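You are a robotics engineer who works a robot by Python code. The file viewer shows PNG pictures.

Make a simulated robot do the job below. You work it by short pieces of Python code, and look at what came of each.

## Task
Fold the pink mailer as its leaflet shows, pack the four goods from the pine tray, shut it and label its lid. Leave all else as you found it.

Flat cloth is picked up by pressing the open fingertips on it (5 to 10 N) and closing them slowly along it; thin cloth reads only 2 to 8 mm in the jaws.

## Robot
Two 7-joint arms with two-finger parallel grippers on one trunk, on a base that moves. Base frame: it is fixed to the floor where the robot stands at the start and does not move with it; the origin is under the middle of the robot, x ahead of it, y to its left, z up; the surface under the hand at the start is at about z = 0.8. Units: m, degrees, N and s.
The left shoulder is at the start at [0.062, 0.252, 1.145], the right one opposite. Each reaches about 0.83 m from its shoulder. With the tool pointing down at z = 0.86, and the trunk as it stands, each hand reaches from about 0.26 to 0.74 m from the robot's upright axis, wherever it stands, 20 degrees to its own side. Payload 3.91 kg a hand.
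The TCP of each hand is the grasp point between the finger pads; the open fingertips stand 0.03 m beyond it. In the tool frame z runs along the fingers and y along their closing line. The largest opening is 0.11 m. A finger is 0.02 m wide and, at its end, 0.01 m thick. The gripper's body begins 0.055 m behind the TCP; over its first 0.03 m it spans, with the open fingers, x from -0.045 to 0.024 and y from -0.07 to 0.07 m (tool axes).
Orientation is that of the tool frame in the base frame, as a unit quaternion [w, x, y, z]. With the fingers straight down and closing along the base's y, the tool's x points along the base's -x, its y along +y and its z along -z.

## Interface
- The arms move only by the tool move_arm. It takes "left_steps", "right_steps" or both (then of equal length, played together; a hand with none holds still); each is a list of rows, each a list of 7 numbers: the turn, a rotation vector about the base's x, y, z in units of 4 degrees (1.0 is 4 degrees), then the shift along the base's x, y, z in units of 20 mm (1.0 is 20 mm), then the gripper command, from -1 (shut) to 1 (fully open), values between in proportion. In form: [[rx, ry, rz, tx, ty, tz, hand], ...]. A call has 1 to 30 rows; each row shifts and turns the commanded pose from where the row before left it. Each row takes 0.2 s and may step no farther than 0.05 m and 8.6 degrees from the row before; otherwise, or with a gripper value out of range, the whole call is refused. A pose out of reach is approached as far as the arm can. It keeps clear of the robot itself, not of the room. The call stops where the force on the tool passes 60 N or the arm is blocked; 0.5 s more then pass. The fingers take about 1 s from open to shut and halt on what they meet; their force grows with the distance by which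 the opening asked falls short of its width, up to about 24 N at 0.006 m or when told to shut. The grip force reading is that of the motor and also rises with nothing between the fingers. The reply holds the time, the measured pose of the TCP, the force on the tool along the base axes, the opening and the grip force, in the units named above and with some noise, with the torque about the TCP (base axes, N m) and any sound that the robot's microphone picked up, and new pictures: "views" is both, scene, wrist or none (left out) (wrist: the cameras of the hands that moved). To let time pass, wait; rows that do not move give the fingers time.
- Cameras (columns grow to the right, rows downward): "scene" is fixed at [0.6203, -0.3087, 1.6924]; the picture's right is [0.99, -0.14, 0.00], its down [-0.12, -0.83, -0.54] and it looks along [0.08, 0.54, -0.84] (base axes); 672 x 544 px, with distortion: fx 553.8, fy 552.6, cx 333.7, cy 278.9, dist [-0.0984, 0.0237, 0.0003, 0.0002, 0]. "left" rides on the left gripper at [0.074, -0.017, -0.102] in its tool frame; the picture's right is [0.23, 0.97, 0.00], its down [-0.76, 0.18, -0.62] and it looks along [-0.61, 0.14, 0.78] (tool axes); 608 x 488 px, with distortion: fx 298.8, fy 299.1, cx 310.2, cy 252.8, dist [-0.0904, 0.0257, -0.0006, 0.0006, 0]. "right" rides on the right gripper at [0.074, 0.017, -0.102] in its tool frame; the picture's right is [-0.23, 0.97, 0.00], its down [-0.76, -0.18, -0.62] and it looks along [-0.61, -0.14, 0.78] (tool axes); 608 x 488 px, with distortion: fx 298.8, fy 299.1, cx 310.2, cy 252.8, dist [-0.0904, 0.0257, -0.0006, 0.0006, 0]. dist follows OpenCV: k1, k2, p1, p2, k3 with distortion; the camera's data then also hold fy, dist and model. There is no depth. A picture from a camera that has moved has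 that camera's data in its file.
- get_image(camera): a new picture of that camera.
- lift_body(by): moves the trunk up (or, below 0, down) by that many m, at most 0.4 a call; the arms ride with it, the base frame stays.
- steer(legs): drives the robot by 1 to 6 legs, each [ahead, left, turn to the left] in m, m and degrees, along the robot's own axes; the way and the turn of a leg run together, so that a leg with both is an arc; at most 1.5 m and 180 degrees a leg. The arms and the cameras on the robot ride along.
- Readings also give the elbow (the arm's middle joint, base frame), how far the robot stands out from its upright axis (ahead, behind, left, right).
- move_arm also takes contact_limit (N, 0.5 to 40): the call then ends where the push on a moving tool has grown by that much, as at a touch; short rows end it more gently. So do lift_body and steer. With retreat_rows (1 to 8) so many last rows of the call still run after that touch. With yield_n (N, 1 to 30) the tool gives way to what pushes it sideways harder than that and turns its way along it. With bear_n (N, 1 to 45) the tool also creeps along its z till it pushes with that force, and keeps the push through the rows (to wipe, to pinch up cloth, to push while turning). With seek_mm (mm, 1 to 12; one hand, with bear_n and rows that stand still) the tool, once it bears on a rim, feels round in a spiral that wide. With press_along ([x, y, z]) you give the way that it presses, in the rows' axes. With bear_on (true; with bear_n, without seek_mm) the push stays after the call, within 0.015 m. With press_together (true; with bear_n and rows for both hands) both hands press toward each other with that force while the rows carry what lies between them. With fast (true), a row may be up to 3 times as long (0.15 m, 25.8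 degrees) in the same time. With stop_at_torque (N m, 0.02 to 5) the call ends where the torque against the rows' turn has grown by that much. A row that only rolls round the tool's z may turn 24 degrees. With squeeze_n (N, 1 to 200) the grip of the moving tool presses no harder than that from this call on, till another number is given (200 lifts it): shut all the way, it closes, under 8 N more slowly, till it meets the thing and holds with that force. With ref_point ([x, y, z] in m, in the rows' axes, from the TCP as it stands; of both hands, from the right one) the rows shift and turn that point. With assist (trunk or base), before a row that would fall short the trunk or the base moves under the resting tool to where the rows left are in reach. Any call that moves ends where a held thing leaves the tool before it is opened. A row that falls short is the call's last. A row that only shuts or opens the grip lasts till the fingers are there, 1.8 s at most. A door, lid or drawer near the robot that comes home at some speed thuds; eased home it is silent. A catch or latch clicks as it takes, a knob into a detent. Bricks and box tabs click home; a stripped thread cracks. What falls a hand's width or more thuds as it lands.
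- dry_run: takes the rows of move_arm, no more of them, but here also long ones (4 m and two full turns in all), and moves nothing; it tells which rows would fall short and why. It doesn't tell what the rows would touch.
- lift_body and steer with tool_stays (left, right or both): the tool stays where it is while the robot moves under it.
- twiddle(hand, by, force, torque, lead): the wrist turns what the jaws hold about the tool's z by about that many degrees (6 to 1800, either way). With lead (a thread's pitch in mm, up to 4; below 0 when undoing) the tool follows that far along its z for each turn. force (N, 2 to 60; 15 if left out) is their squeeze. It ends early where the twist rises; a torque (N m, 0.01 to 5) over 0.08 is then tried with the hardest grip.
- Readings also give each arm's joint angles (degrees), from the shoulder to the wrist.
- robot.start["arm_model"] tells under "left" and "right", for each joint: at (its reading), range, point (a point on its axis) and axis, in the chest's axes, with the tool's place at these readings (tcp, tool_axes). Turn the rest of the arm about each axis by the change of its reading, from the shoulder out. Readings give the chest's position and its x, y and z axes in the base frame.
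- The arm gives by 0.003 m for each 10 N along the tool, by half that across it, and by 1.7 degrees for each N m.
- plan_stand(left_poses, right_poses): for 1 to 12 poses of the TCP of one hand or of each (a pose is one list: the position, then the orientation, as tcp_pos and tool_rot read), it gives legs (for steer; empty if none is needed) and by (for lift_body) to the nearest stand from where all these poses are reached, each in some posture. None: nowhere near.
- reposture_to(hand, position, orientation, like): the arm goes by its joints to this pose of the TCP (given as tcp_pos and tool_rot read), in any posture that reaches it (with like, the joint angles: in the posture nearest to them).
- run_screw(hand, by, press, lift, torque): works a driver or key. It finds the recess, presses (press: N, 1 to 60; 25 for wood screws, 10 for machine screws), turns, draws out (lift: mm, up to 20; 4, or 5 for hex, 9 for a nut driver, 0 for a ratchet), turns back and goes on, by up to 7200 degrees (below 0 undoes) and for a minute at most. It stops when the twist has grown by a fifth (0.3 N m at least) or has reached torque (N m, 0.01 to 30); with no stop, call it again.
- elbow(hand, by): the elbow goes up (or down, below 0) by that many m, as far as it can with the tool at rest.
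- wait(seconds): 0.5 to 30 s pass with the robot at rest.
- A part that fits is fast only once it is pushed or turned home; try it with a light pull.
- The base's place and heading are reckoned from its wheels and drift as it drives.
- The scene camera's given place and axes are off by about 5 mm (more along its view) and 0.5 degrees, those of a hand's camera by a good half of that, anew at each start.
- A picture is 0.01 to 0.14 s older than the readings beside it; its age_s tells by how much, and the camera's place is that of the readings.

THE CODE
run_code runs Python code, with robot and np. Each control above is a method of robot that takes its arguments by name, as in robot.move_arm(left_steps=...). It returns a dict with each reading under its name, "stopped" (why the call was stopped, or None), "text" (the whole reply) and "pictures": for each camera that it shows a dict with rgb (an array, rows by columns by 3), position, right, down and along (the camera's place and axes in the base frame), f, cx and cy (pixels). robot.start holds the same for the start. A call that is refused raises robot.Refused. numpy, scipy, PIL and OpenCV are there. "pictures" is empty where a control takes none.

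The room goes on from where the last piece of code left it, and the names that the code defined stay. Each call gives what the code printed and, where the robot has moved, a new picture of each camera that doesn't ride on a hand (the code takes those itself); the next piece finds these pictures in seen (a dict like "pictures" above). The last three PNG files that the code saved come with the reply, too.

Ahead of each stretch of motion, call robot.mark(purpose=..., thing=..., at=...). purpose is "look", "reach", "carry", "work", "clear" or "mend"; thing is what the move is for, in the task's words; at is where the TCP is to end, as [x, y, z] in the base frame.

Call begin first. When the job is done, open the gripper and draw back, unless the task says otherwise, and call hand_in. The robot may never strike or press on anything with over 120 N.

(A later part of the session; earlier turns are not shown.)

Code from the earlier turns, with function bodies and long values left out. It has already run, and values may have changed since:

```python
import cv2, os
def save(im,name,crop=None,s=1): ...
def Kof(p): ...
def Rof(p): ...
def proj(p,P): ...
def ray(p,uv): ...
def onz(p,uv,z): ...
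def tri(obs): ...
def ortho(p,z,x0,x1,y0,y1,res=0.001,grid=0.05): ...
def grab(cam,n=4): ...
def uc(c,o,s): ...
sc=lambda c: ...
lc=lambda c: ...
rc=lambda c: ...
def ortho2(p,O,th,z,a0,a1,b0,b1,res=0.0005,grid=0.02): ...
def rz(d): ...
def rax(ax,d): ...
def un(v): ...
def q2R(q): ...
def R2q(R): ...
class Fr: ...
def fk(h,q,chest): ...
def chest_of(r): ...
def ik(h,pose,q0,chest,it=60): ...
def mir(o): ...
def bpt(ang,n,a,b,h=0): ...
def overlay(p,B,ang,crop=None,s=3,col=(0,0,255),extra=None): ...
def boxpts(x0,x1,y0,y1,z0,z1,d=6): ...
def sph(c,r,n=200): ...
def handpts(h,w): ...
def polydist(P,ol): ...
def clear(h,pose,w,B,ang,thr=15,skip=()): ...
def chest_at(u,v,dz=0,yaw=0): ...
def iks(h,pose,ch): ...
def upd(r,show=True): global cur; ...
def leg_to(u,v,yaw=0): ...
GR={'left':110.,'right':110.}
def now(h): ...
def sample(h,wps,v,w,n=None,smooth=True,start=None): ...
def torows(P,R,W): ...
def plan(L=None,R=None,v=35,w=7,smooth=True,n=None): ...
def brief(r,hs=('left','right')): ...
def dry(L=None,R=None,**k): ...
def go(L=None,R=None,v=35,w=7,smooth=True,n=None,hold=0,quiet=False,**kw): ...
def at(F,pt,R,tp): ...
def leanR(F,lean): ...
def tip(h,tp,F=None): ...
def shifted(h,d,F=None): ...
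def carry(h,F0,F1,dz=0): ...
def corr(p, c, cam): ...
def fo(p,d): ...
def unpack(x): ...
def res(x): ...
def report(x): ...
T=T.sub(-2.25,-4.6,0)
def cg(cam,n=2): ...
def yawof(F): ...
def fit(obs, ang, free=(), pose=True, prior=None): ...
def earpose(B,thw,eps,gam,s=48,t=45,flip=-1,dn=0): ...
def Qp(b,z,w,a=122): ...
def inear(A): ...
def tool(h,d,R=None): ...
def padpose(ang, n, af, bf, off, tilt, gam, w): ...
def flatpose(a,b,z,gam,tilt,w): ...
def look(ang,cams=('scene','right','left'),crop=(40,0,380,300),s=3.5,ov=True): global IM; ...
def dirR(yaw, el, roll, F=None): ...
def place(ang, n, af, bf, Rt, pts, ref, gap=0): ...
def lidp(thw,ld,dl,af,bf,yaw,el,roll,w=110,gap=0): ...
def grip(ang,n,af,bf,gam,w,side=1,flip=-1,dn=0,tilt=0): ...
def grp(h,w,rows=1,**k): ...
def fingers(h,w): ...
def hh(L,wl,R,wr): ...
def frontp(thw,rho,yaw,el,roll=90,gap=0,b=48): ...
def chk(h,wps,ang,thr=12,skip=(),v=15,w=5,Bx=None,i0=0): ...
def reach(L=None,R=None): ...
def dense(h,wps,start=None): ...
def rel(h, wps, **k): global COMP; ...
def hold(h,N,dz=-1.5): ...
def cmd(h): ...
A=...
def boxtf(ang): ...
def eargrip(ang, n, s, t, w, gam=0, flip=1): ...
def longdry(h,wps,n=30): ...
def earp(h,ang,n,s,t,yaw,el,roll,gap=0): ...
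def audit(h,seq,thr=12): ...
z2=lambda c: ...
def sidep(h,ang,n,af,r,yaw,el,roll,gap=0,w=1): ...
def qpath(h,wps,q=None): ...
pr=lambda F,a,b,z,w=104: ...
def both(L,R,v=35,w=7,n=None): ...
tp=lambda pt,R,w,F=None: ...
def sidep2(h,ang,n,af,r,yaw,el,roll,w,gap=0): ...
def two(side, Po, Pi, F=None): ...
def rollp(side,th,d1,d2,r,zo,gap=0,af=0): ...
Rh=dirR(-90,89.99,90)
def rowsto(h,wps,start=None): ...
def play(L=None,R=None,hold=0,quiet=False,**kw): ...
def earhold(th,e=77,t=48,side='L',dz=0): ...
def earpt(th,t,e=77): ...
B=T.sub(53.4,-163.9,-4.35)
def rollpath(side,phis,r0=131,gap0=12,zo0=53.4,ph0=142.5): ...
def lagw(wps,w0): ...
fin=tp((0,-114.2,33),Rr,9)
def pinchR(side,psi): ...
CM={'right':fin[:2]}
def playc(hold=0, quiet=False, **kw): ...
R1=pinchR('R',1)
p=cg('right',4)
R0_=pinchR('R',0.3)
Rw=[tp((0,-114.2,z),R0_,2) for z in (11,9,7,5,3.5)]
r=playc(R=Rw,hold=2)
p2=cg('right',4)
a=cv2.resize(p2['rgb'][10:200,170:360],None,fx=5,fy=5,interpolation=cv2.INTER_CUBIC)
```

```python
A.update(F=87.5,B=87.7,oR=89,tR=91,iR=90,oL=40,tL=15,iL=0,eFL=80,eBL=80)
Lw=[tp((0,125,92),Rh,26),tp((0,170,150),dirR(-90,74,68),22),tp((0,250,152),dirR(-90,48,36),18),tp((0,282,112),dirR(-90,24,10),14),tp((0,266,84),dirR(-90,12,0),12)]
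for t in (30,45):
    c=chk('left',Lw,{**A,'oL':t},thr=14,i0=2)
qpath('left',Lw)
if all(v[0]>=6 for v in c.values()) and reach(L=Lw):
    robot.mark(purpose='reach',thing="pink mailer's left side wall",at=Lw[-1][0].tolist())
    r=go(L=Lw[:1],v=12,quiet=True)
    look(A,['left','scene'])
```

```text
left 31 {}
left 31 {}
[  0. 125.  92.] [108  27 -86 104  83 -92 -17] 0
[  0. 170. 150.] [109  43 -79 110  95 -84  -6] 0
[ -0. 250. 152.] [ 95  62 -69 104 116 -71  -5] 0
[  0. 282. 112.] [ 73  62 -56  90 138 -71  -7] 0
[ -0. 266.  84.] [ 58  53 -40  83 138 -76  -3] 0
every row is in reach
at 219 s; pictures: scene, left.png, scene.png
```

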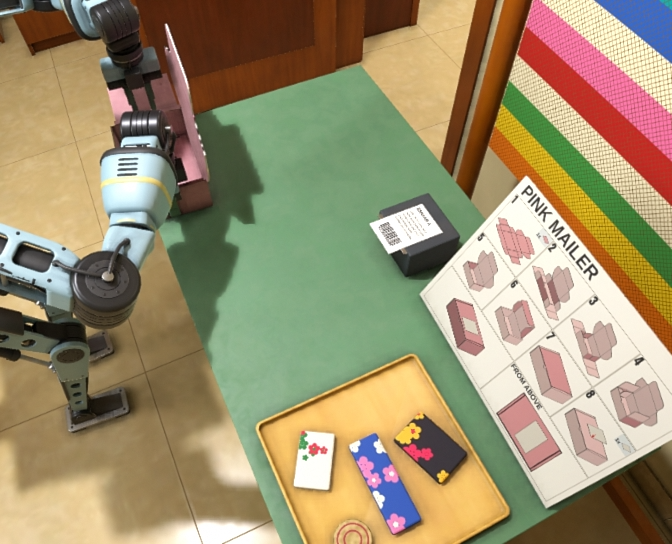

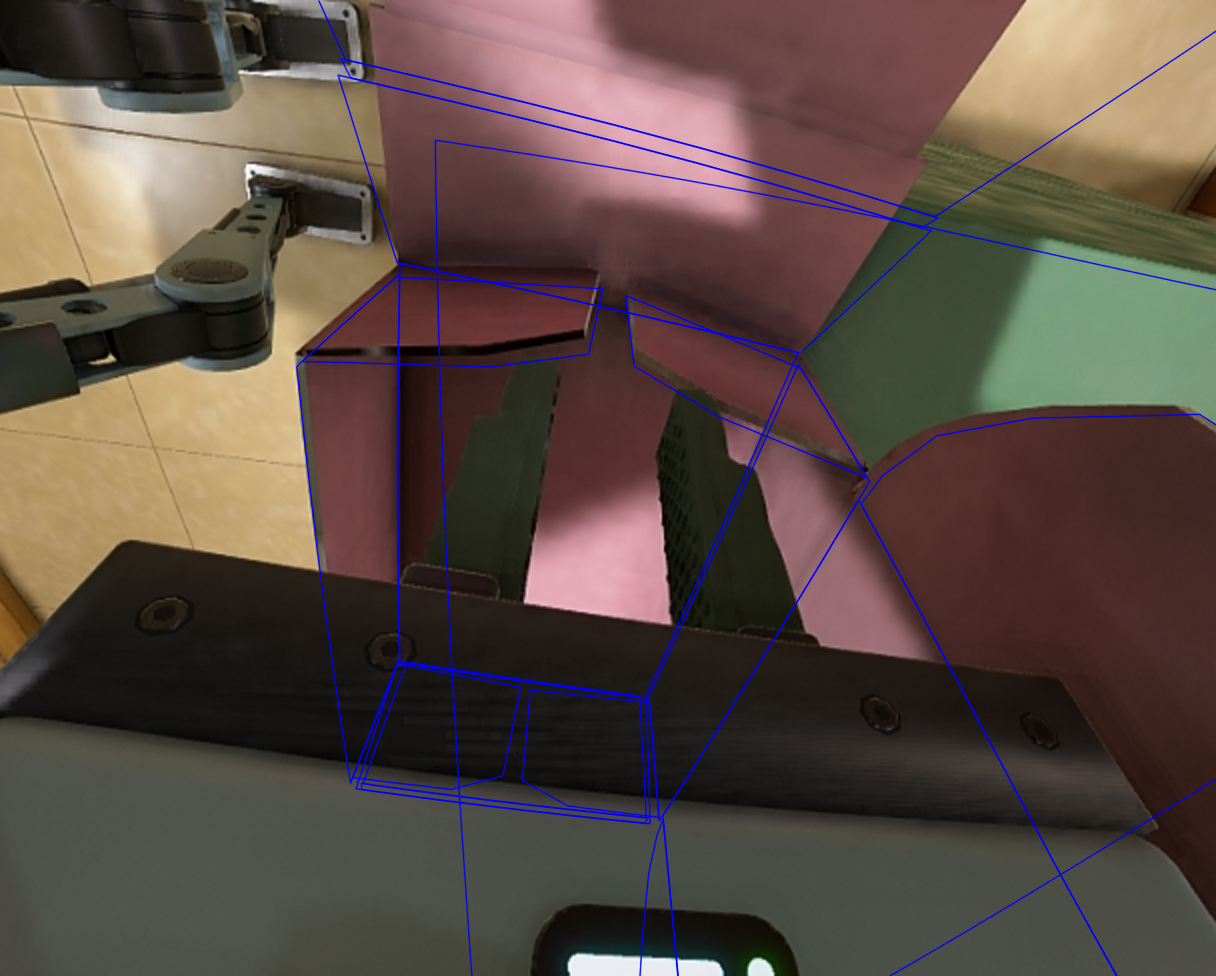

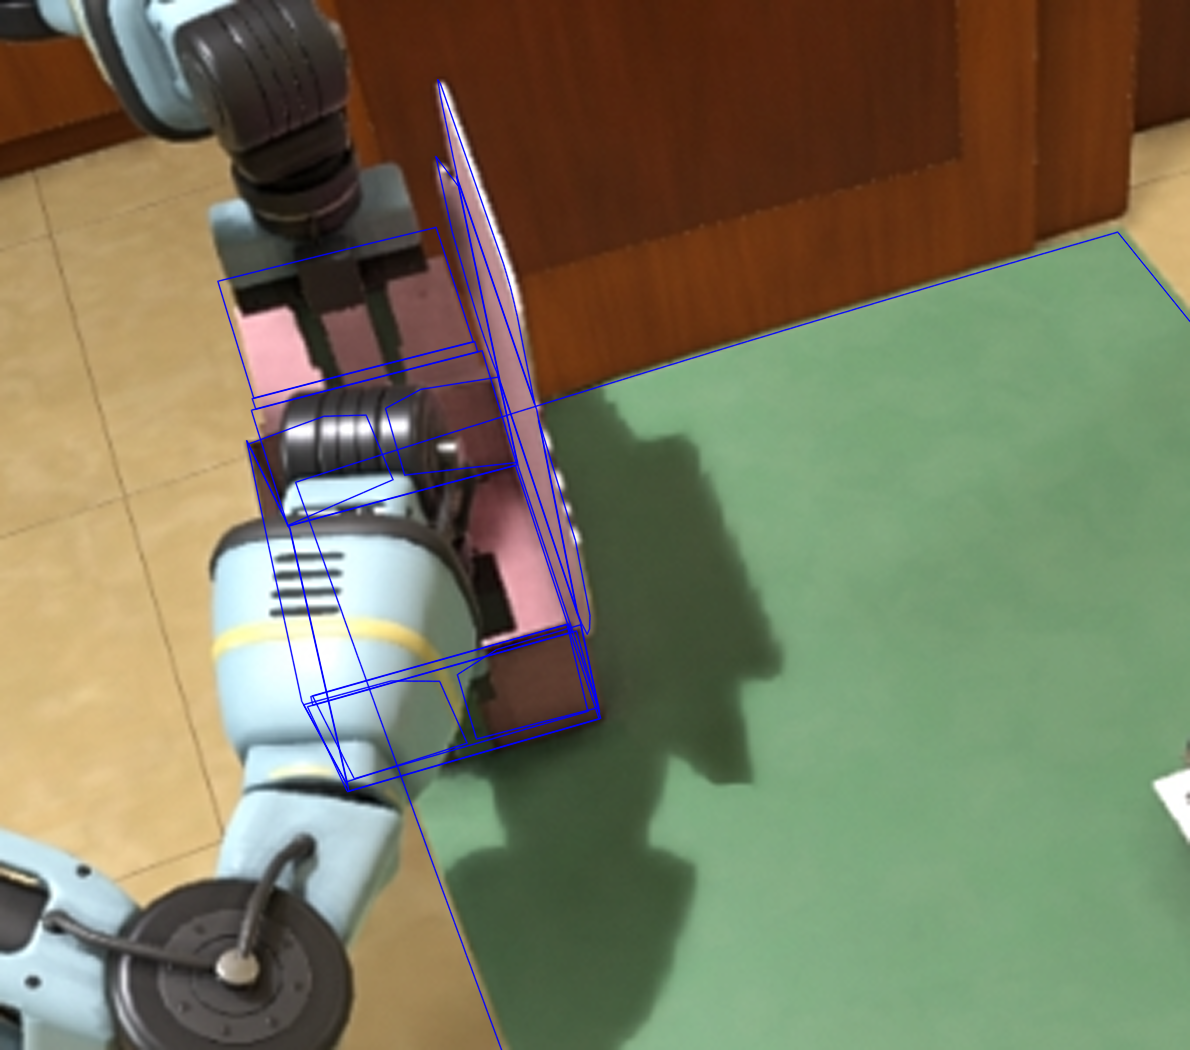

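```python
obs=[('left','F',(-153,113.8,-1),(298,353)),('left','eFL',(-135.1,187.2,0),(585,334)),('left','eBL',(135.1,187.2,0),(636,353)),('left','B',(152,113.8,0),(866,470)),
('left','oL',(-76.5,195.2,1.5),(368,4)),('left','oL',(76.5,195.2,1.5),(925,161)),('left','oL',(-76.5,117.7,1.5),(399,263)),('left','oL',(76.5,117.7,1.5),(801,352)),
('scene','tuck',(365.9,96.1),(442,83)),('scene','F',(-153,113.8,0),(248,442)),('scene','oR',(76.5,-117.7,-1.5),(601,719)),('scene','iL',(-70.6,276.6),(229,301))]
B2,A2=fit(obs,{**A,'oL':26},('F','B','eFL','eBL','oL','tL'))
A.update(oL=26,tL=15,eFL=77,eBL=77)
st=[(27,15,138,12,12,4),(48,17,138,14,26,0),(70,19,137,18,55,0),(89,22,135,22,78,0)]
up2=[sidep2('left',{**A,'oL':t,'tL':d},'iL',0,r_,-90,el,0,w,gap) for t,d,r_,el,w,gap in st]
ans=[{**A,'oL':t,'tL':d} for t,d,*_ in st]
po,an=rollp('L',90,38.6,14,132,54,5);up2.append(po);ans.append(an)
Lw=[tp((0,172,128),dirR(-90,74,68),22),tp((0,246,128),dirR(-90,48,36),18),tp((0,276,92),dirR(-90,24,10),14),tp((0,258,66),dirR(-90,13,0),12),up2[0]]
c=chk('left',Lw,A,thr=14)
for po,an in zip(up2,ans):
    print(B.inv(po[0]+po[1][:,2]*.03).round(),(B.R.T@po[1][:,2]).round(2),round(po[2]),{k:v for k,v in clear('left',po,po[2],B,an,12).items()},hh(po,po[2],now('right'),9))
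print(longdry('left',Lw+up2[1:]))
```

```text
pose [  53.3 -162.3   -4.3] {'F': np.float64(88.2), 'B': np.float64(87.5), 'eFL': np.float64(77.0), 'eBL': np.float64(78.4), 'oL': np.float64(20.5), 'tL': np.float64(18.4)} res [-1.4  2.6  2.  -0.   0.9  0.4  2.2  2.7 -0.   0.6 -0.5 -0.3 -2.  -1.3  0.1 -0.1 -2.6 -2.1 -0.5 -1.6 -0.5 -0.4  0.4 -0.3]
left 30 {'f-:iL': (3, 29)}
[ -0. 241.  60.] [ 0.   -0.98 -0.21] 12 {'f-:iL': 5} 295
[  0. 204.  96.] [ 0.   -0.97 -0.24] 26 {'f-:iL': 1} 254
[  0. 158. 105.] [ 0.   -0.95 -0.31] 55 {'f-:iL': 1} 202
[  0. 116.  94.] [ 0.   -0.93 -0.37] 78 {'f+:eBL': 1, 'f+:eFL': 0, 'f+:oL': 12, 'f-:iL': 1} 152
[  0. 100.  85.] [ 0.   -0.78 -0.63] 76 {'f+:eBL': 0, 'f+:eFL': 0, 'f+:oL': 6, 'f-:iL': 1} 125
every row is in reach
at 219 s; pictures: scene
```

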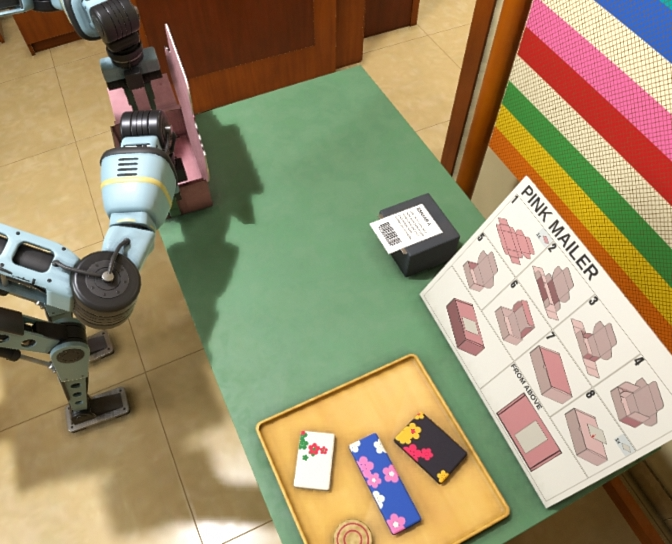

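```python
BL=T.sub(53.3,-162.6,-4.3);B=BL;A.update(F=88,B=87.5,oL=20.5,tL=17)
Lw=[tp((0,141,88),Rh,26),tp((0,148,68),Rh,26),tp((0,144,58),Rh,26),tp((0,133,57),Rh,26),tp((0,124.5,57),Rh,26)]
c=chk('left',Lw[:3],A,thr=10)
robot.mark(purpose='work',thing="pink mailer's left ears",at=Lw[-1][0].tolist())
r=go(L=Lw,v=10)
A.update(eFL=90,eBL=90,oL=42)
look(A,['left'])
```

```text
left 4 {'f+:eBL': (5, 3), 'f-:eFL': (5, 3)}
t=220.8 stop=None
 l T[ 64.6 -38.4  84.5] B[  2.  124.7  84.5] F[-0.8 -0.2 -0.6] Tq[-0.01  0.    0.01] w=26.6 g=0.1 q=[ 97  27 -79 104  74 -96 -20]
 r T[  45.4 -278.4   43.2] B[   0.8 -116.    43.2] F[-3.6 -4.4 25.3] Tq[-0.17  0.27 -0.01] w=9.0 g=23.4 q=[ 83  36 -70 110  65 -98  72]
 left joints allow a turn about the tool's z of: [150.0, -200.0]
at 221 s; pictures: scene, left.png
```

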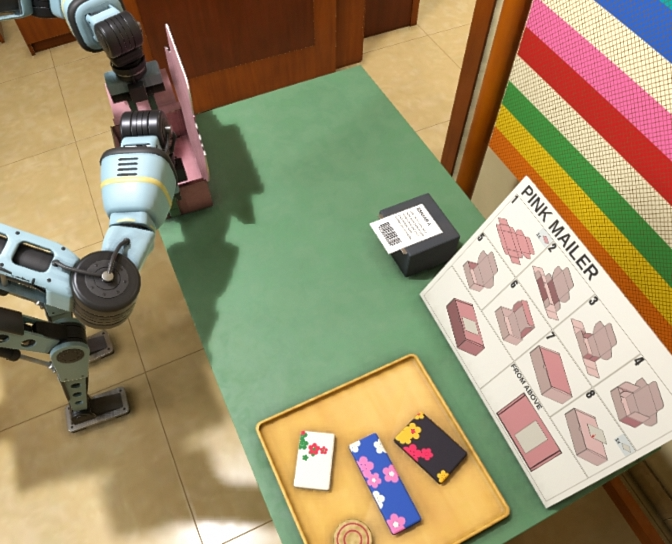

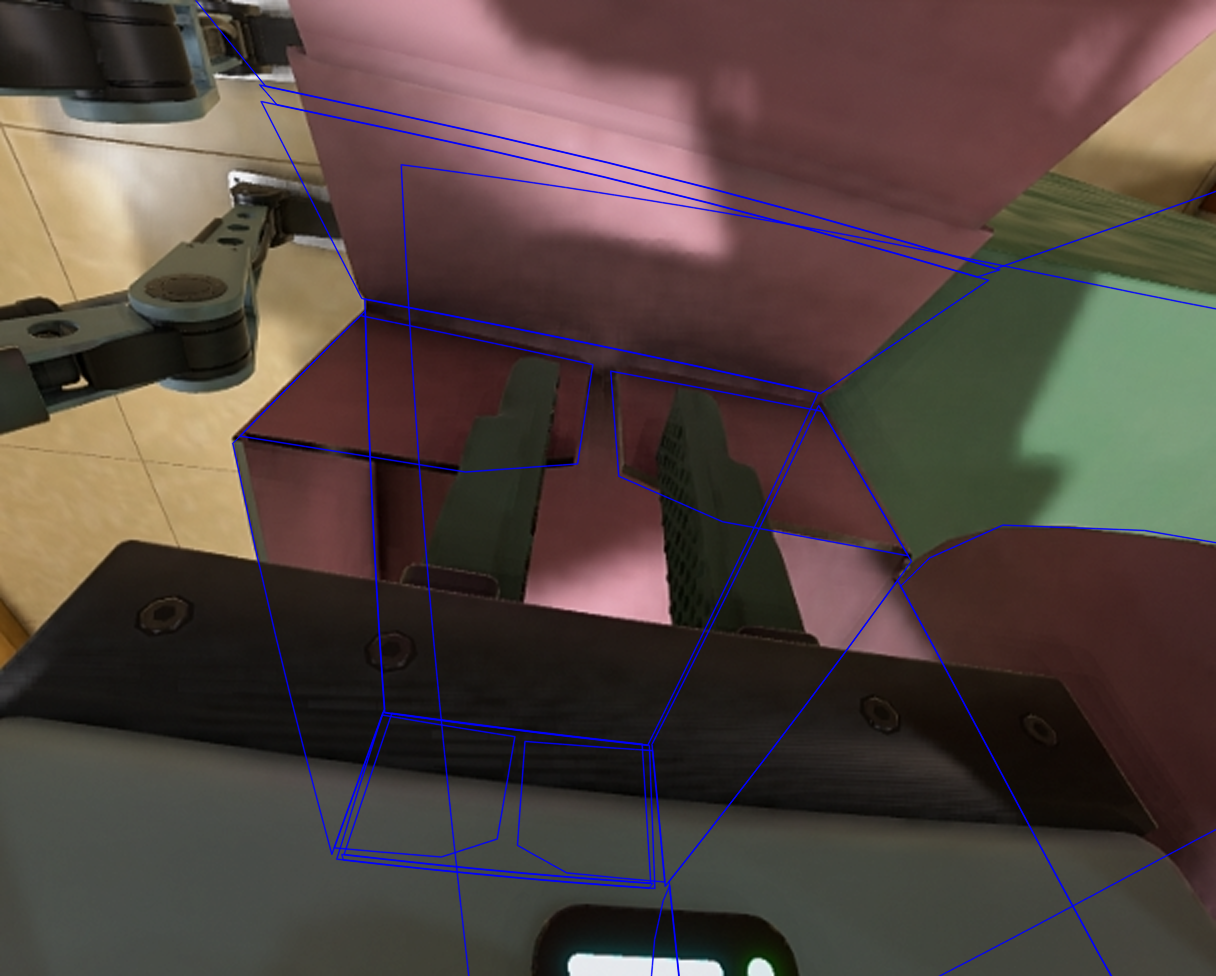

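```python
A.update(oL=33,tL=16)
st=[(33,16,138,13,12,4),(50,17,138,14,28,0),(70,19,137,18,55,0),(89,22,135,22,78,0)]
up2=[sidep2('left',{**A,'oL':t,'tL':d},'iL',0,r_,-90,el,0,w,gap) for t,d,r_,el,w,gap in st]
po,an=rollp('L',90,38.6,14,132,54,5);up2.append(po)
Lw=[tp((1,138,80),Rh,26),tp((0,180,124),dirR(-90,72,66),22),tp((0,238,134),dirR(-90,46,34),18),tp((0,264,104),dirR(-90,24,10),14),tp((0,250,78),dirR(-90,14,0),12),up2[0]]
c=chk('left',Lw,A,thr=14,skip=('eFL','eBL'))
if all(v[0]>=3 for v in c.values()) and 'every row' in longdry('left',Lw+up2[1:]):
    robot.mark(purpose='reach',thing="pink mailer's left side wall",at=Lw[-1][0].tolist())
    r=go(L=Lw,v=26,w=7.5,quiet=True)
    look(A,['left']);save(overlay(IM['left'],B,A,None,2),'a.png')
    robot.mark(purpose='work',thing="pink mailer's left side wall",at=up2[-1][0].tolist())
    r=go(L=up2[1:],v=18,w=6,hold=2)
    A.update(an);A.update(eFL=90,eBL=90)
    look(A,['left','scene'])
```

```text
left 32 {'f+:iL': (13, 15), 'f-:iL': (6, 31)}
t=228.4 stop=None
 l T[ 64.  -39.  104.2] B[  1.4 124.1 104.2] F[-1.   1.8  1.5] Tq[-0.09  0.    0.02] w=75.9 g=0.1 q=[ 84  46 -70 106 105 -55  40]
 r T[  45.5 -278.1   43.1] B[   0.9 -115.8   43.1] F[-1.  -4.9 25.5] Tq[-0.21  0.19 -0.04] w=9.0 g=24.1 q=[ 83  36 -70 110  65 -98  72]
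 left joints allow a turn about the tool's z of: [210.0, -170.0]
at 228 s; pictures: scene, a.png, left.png, scene.png
```

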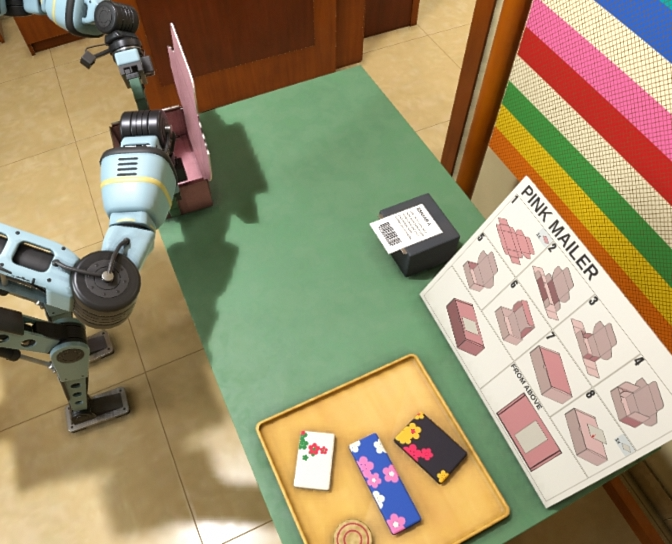

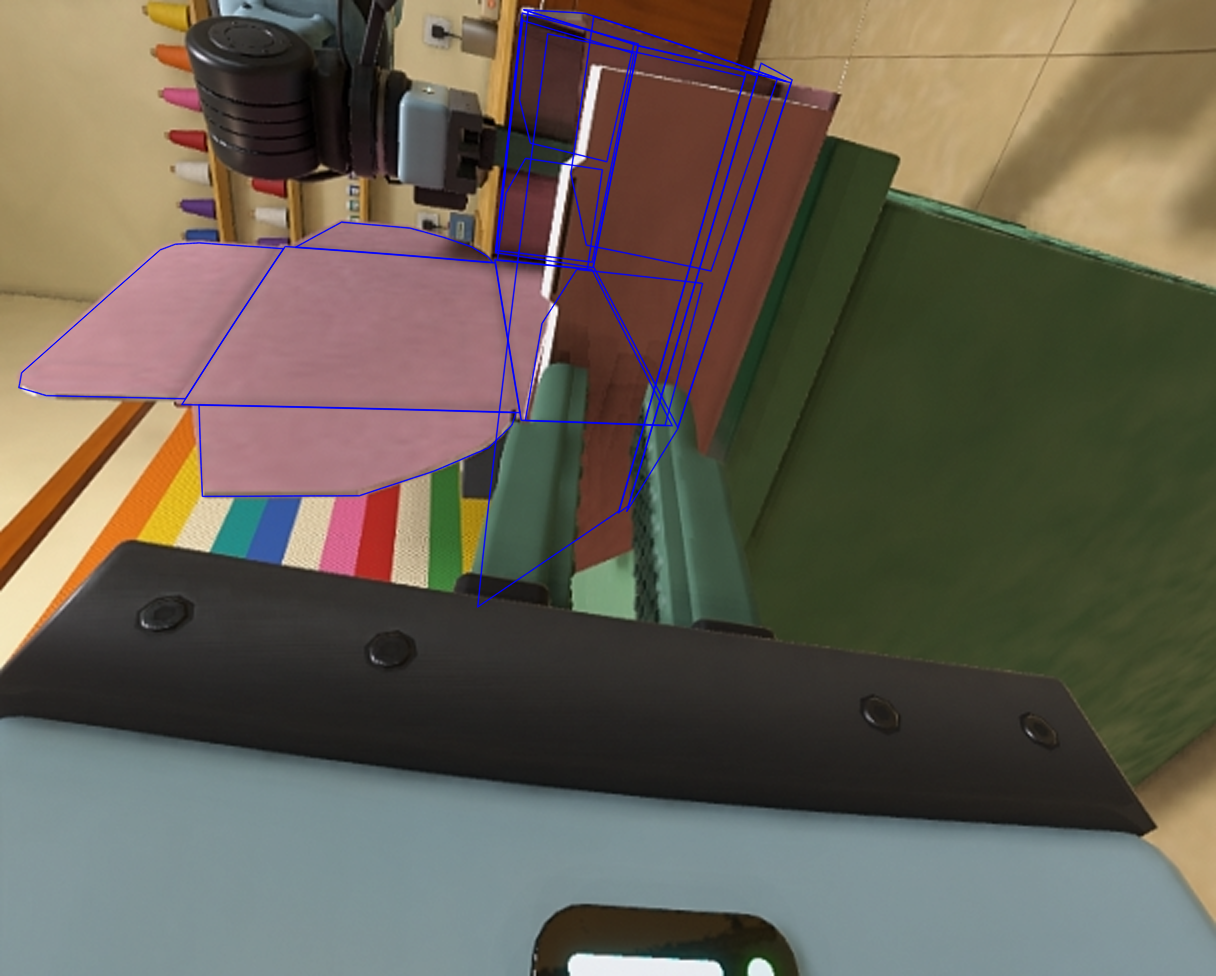

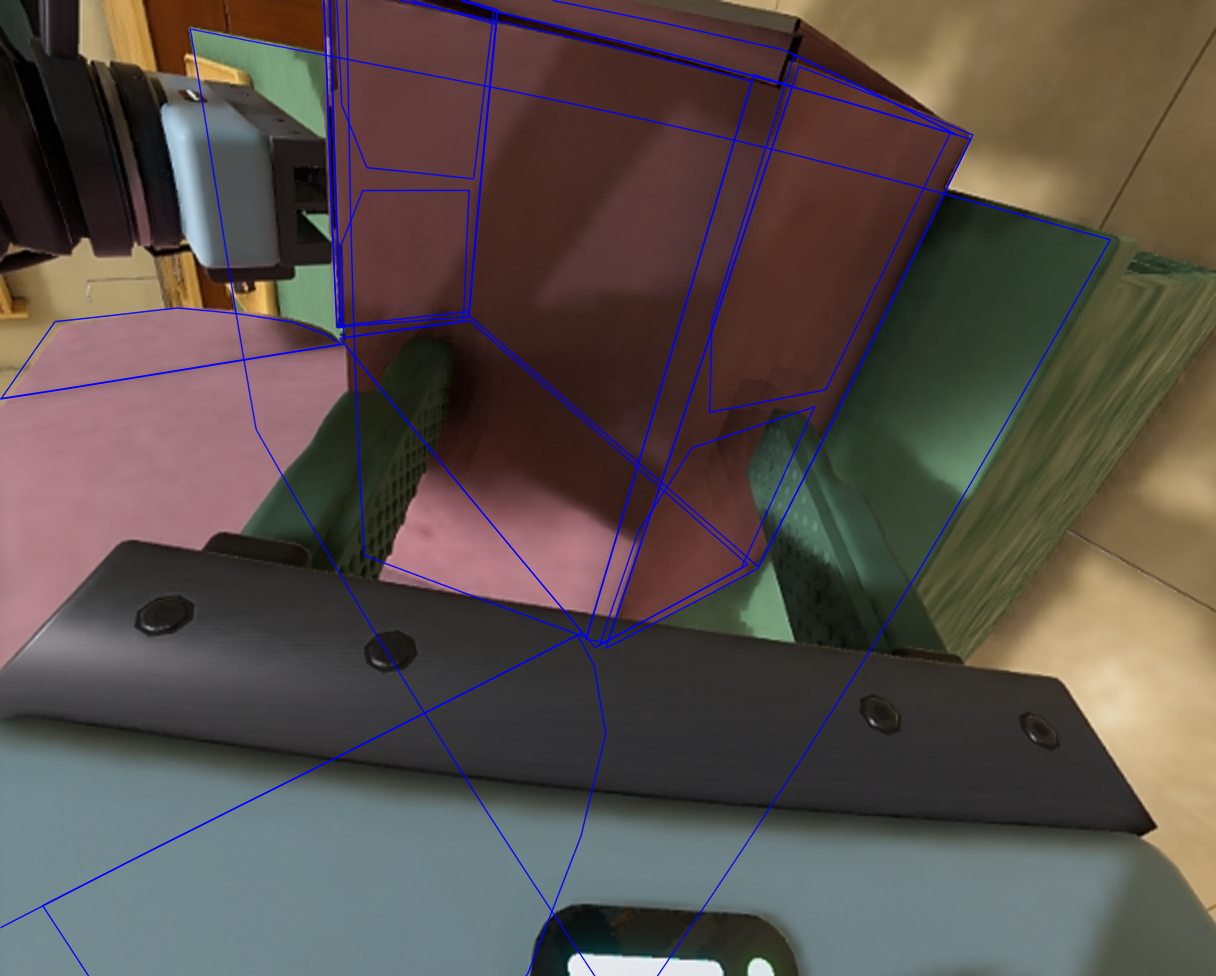

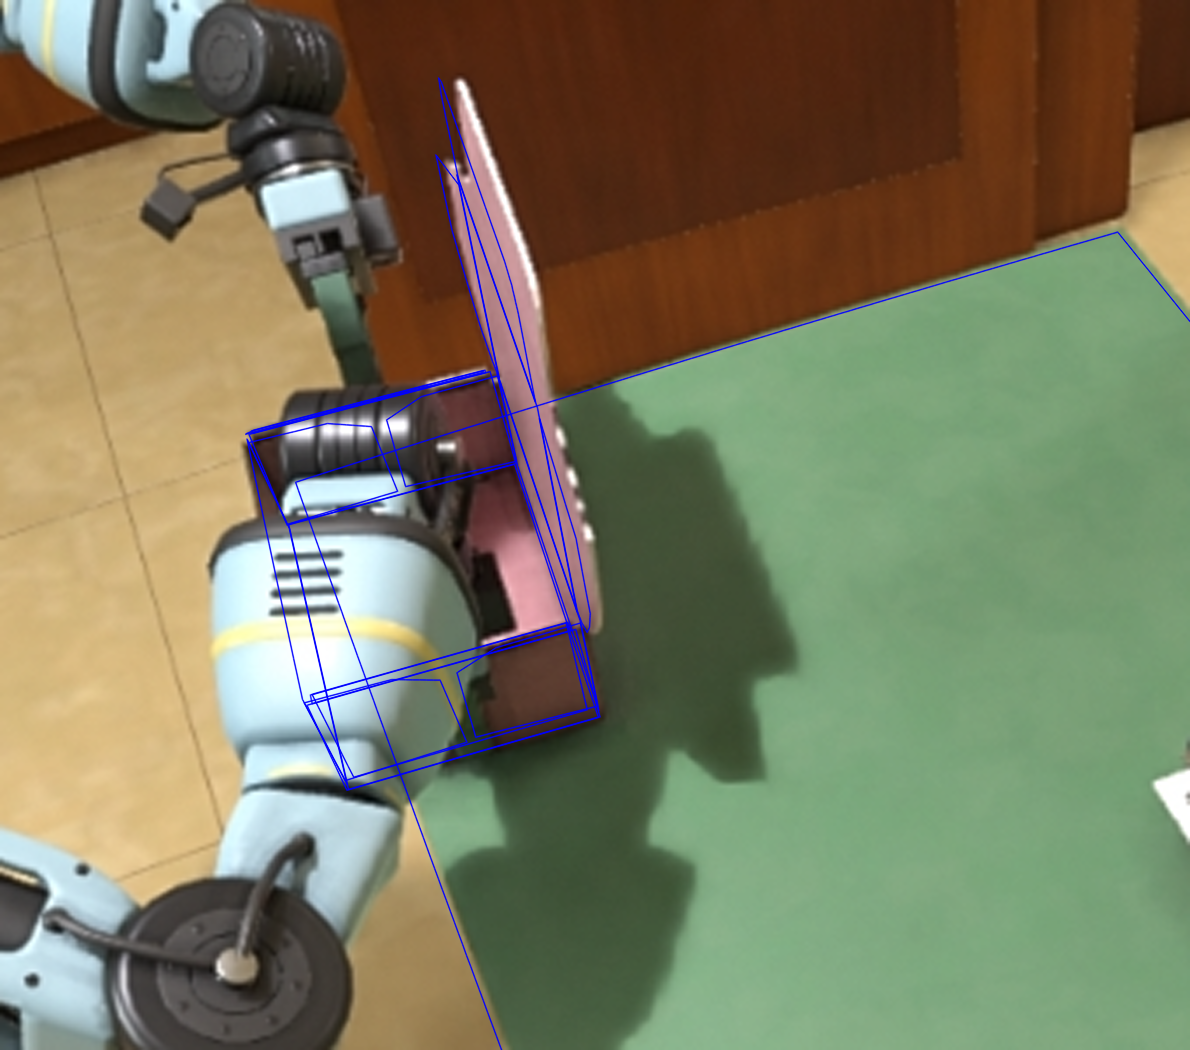

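```python
A.update(F=85.3,B=85.5)
rp=rollpath('L',np.arange(149,250,6.6),r0=132,gap0=5,zo0=54)
Lw=lagw([p for p,_ in rp],GR['left'])
print([hh(p,p[2],now('right'),9) for p in Lw[::3]])
t=robot.dry_run(left_steps=rowsto('left',Lw).tolist())['text'];print(t)
if 'every row' in t:
    robot.mark(purpose='work',thing="pink mailer's left inner wall",at=Lw[-1][0].tolist())
    CM['left']=None
    r=playc(L=Lw[:11],hold=2)
    A.update(rp[10][1])
    look(A,['left','scene'])
```

```text
[122, 112, 113, 103, 95, 101]
every row is in reach
t=231.1 stop=None
 l T[ 59.1 -65.1  82.3] B[-1.5 97.6 82.3] F[-0.5 -0.7  2.2] Tq[-0.11  0.02  0.02] w=51.9 g=0.7 q=[104  25 -89 102  80 -85  73]
 r T[  45.5 -278.1   43. ] B[   0.9 -115.8   43. ] F[-2.3 -4.8 24.5] Tq[-0.17  0.13 -0.01] w=9.0 g=23.0 q=[ 83  36 -70 110  65 -98  72]
 left joints allow a turn about the tool's z of: [240.0, -100.0]
at 231 s; pictures: scene, left.png, scene.png
```

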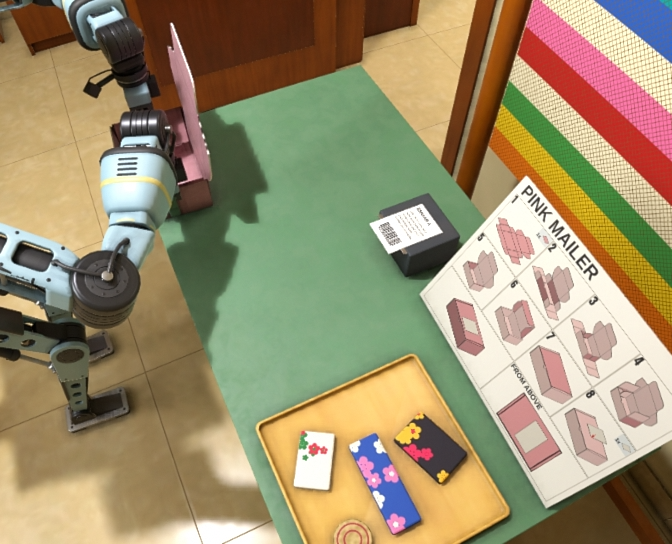

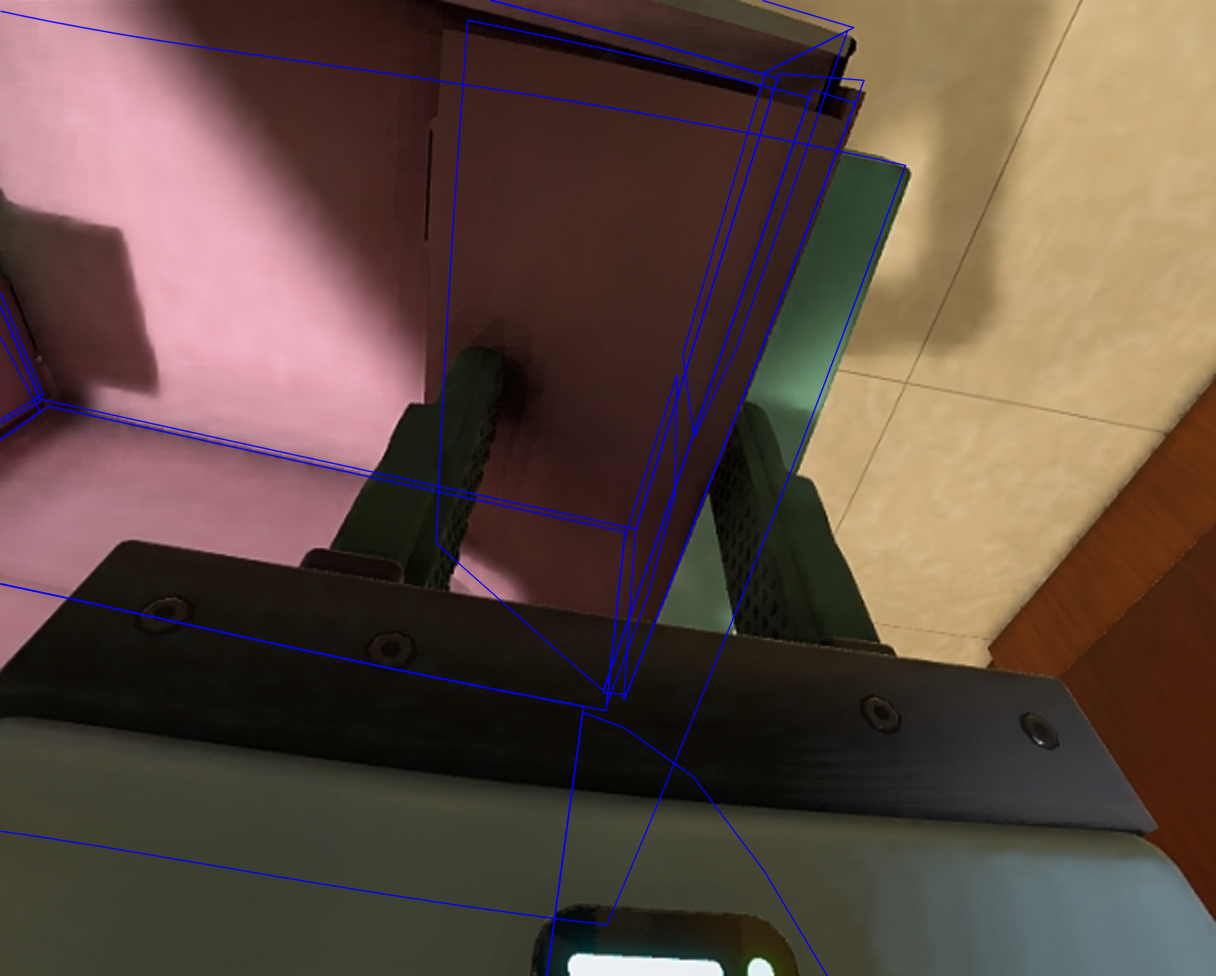

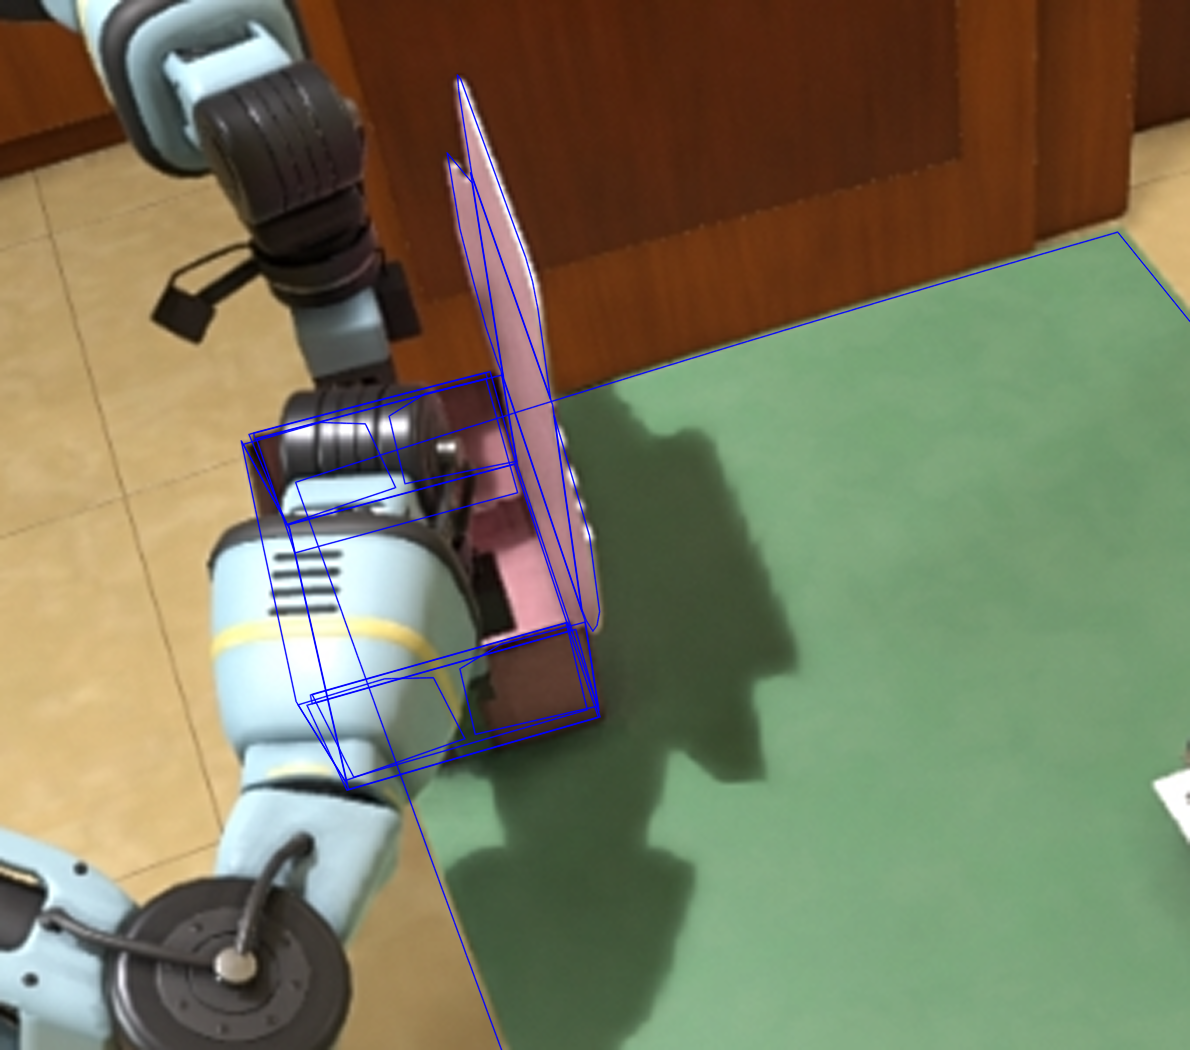

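```python
L1=pinchR('L',1)
print((B.R.T@L1).round(2),[(B.inv(p[0]+p[1][:,2]*.03).round(1).tolist(),round(p[2],1)) for p in Lw[11:]])
rest=Lw[11:16]+[tp((0,106.3,29),L1,Lw[16][2]+1),tp((0,106.3,22),L1,Lw[16][2]+1),tp((0,106.5,16),L1,Lw[16][2]+1),tp((0,106.8,13),L1,Lw[16][2]+1),
    tp((0,108.2,13),L1,Lw[16][2]+1),tp((0,110.2,13),L1,22),tp((0,112.2,13),L1,17),tp((0,113.6,13),L1,12),tp((0,114.2,13),L1,7),tp((0,114.2,13),L1,2)]
robot.mark(purpose='work',thing="pink mailer's left inner wall, tabs into their slots",at=rest[-1][0].tolist())
r=playc(L=rest,hold=2)
A.update(oL=89,tL=91,iL=90)
look(A,['left','right'])
```

```text
[[-1.    0.   -0.  ]
 [ 0.    1.   -0.02]
 [ 0.   -0.02 -1.  ]] [([0.0, 96.9, 49.0], np.float64(48.6)), ([0.0, 98.8, 44.8], np.float64(45.2)), ([0.0, 100.9, 41.0], np.float64(41.5)), ([0.0, 103.1, 37.8], np.float64(37.3)), ([-0.0, 105.6, 35.2], np.float64(32.8)), ([-0.0, 105.6, 35.2], np.float64(27.9))]
t=235.0 stop=None
 l T[ 60.6 -47.4  44.9] B[ -1.3 115.5  44.9] F[0.6 0.1 7.1] Tq[0.24 0.12 0.01] w=9.8 g=22.8 q=[102  26 -93 101  77 -83  72]
 r T[  45.9 -277.3   42. ] B[   1.2 -114.9   42. ] F[-1.  -2.9 24.4] Tq[-0.18  0.1  -0.02] w=9.0 g=23.9 q=[ 84  36 -71 110  66 -98  72]
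 left joints allow a turn about the tool's z of: [240.0, -100.0]
at 235 s; pictures: scene, left.png, right.png
```

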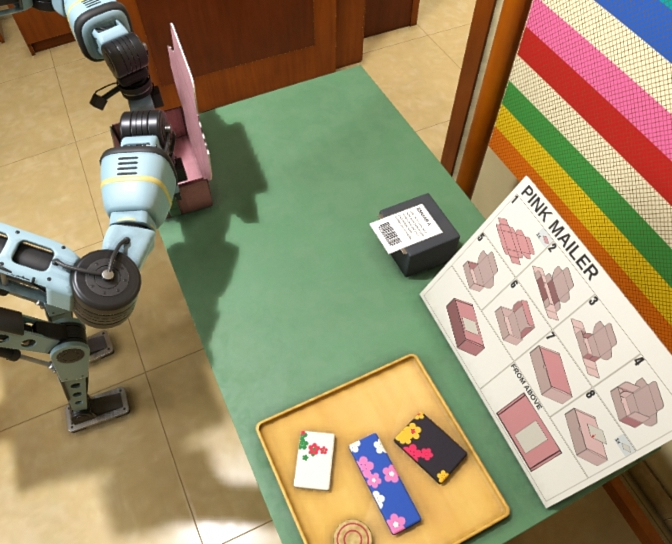

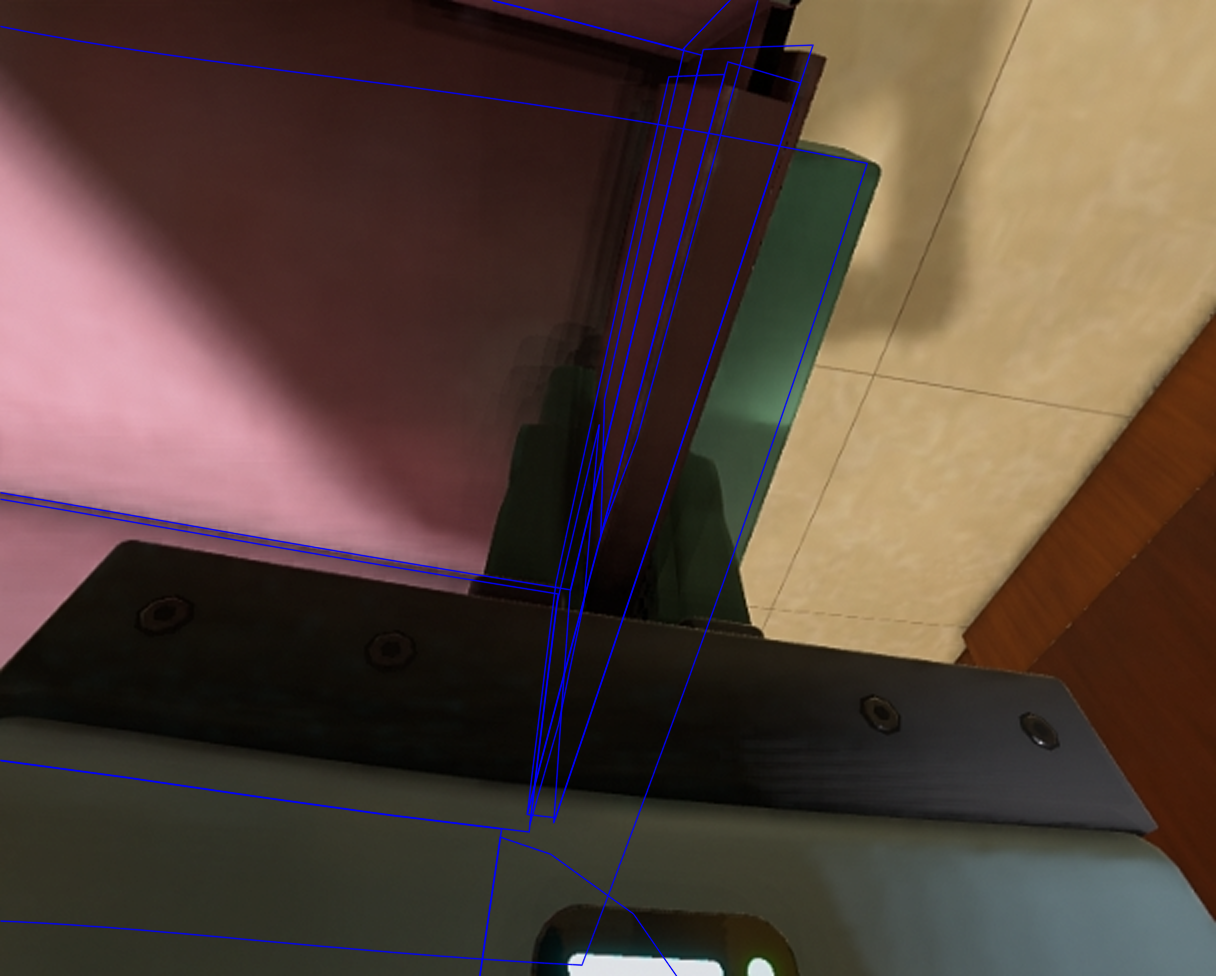

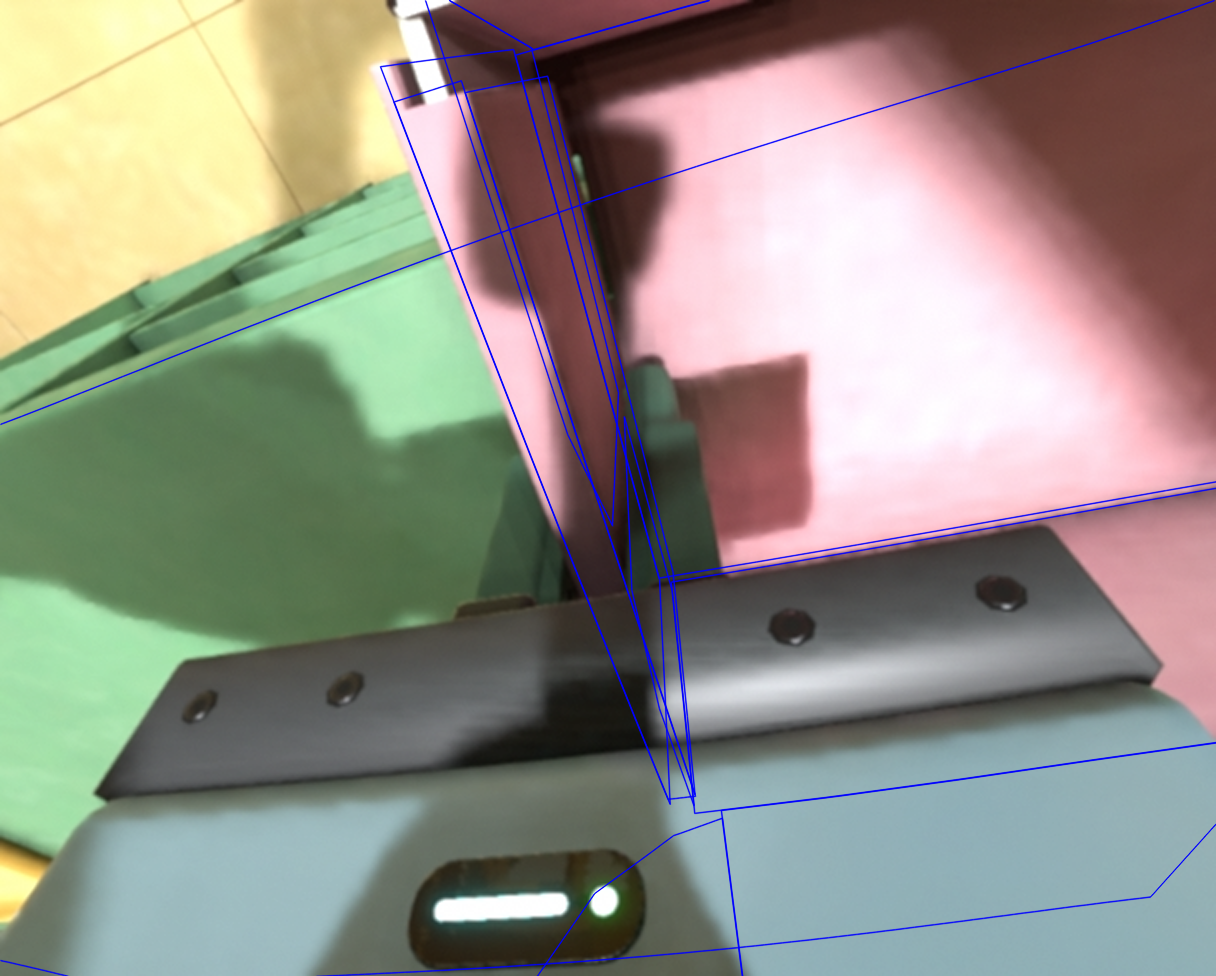

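```python
L0_=pinchR('L',0.2)
Lw=[tp((0,114.6,z),L0_,2) for z in (12,10,8,6,4,2.5)]
robot.mark(purpose='work',thing="pink mailer's left inner wall, tabs into their slots",at=tp((0,114.6,11),L0_,2)[0].tolist())
r=playc(L=Lw,hold=2);print(r['left_mean force'])
p2=cg('left',4)
a=cv2.resize(p2['rgb'][0:200,240:440],None,fx=5,fy=5,interpolation=cv2.INTER_CUBIC);save(np.clip((a/255.)**0.45*255,0,255).astype(np.uint8),'a.png')
```

```text
t=236.7 stop=None
 l T[ 62.3 -48.1  42.6] B[  0.4 114.9  42.6] F[-3.8  3.2 25.3] Tq[0.13 0.12 0.  ] w=8.9 g=21.4 q=[102  25 -93 101  76 -84  72]
 r T[  45.9 -277.3   42. ] B[   1.2 -114.9   42. ] F[ 3.  -3.3 23.2] Tq[-0.16  0.19  0.03] w=9.0 g=23.2 q=[ 84  36 -71 110  66 -98  72]
 left joints allow a turn about the tool's z of: [240.0, -100.0]
 heard: click, click
[-4.13, 2.67, 26.49]
at 237 s; pictures: scene, a.png
```

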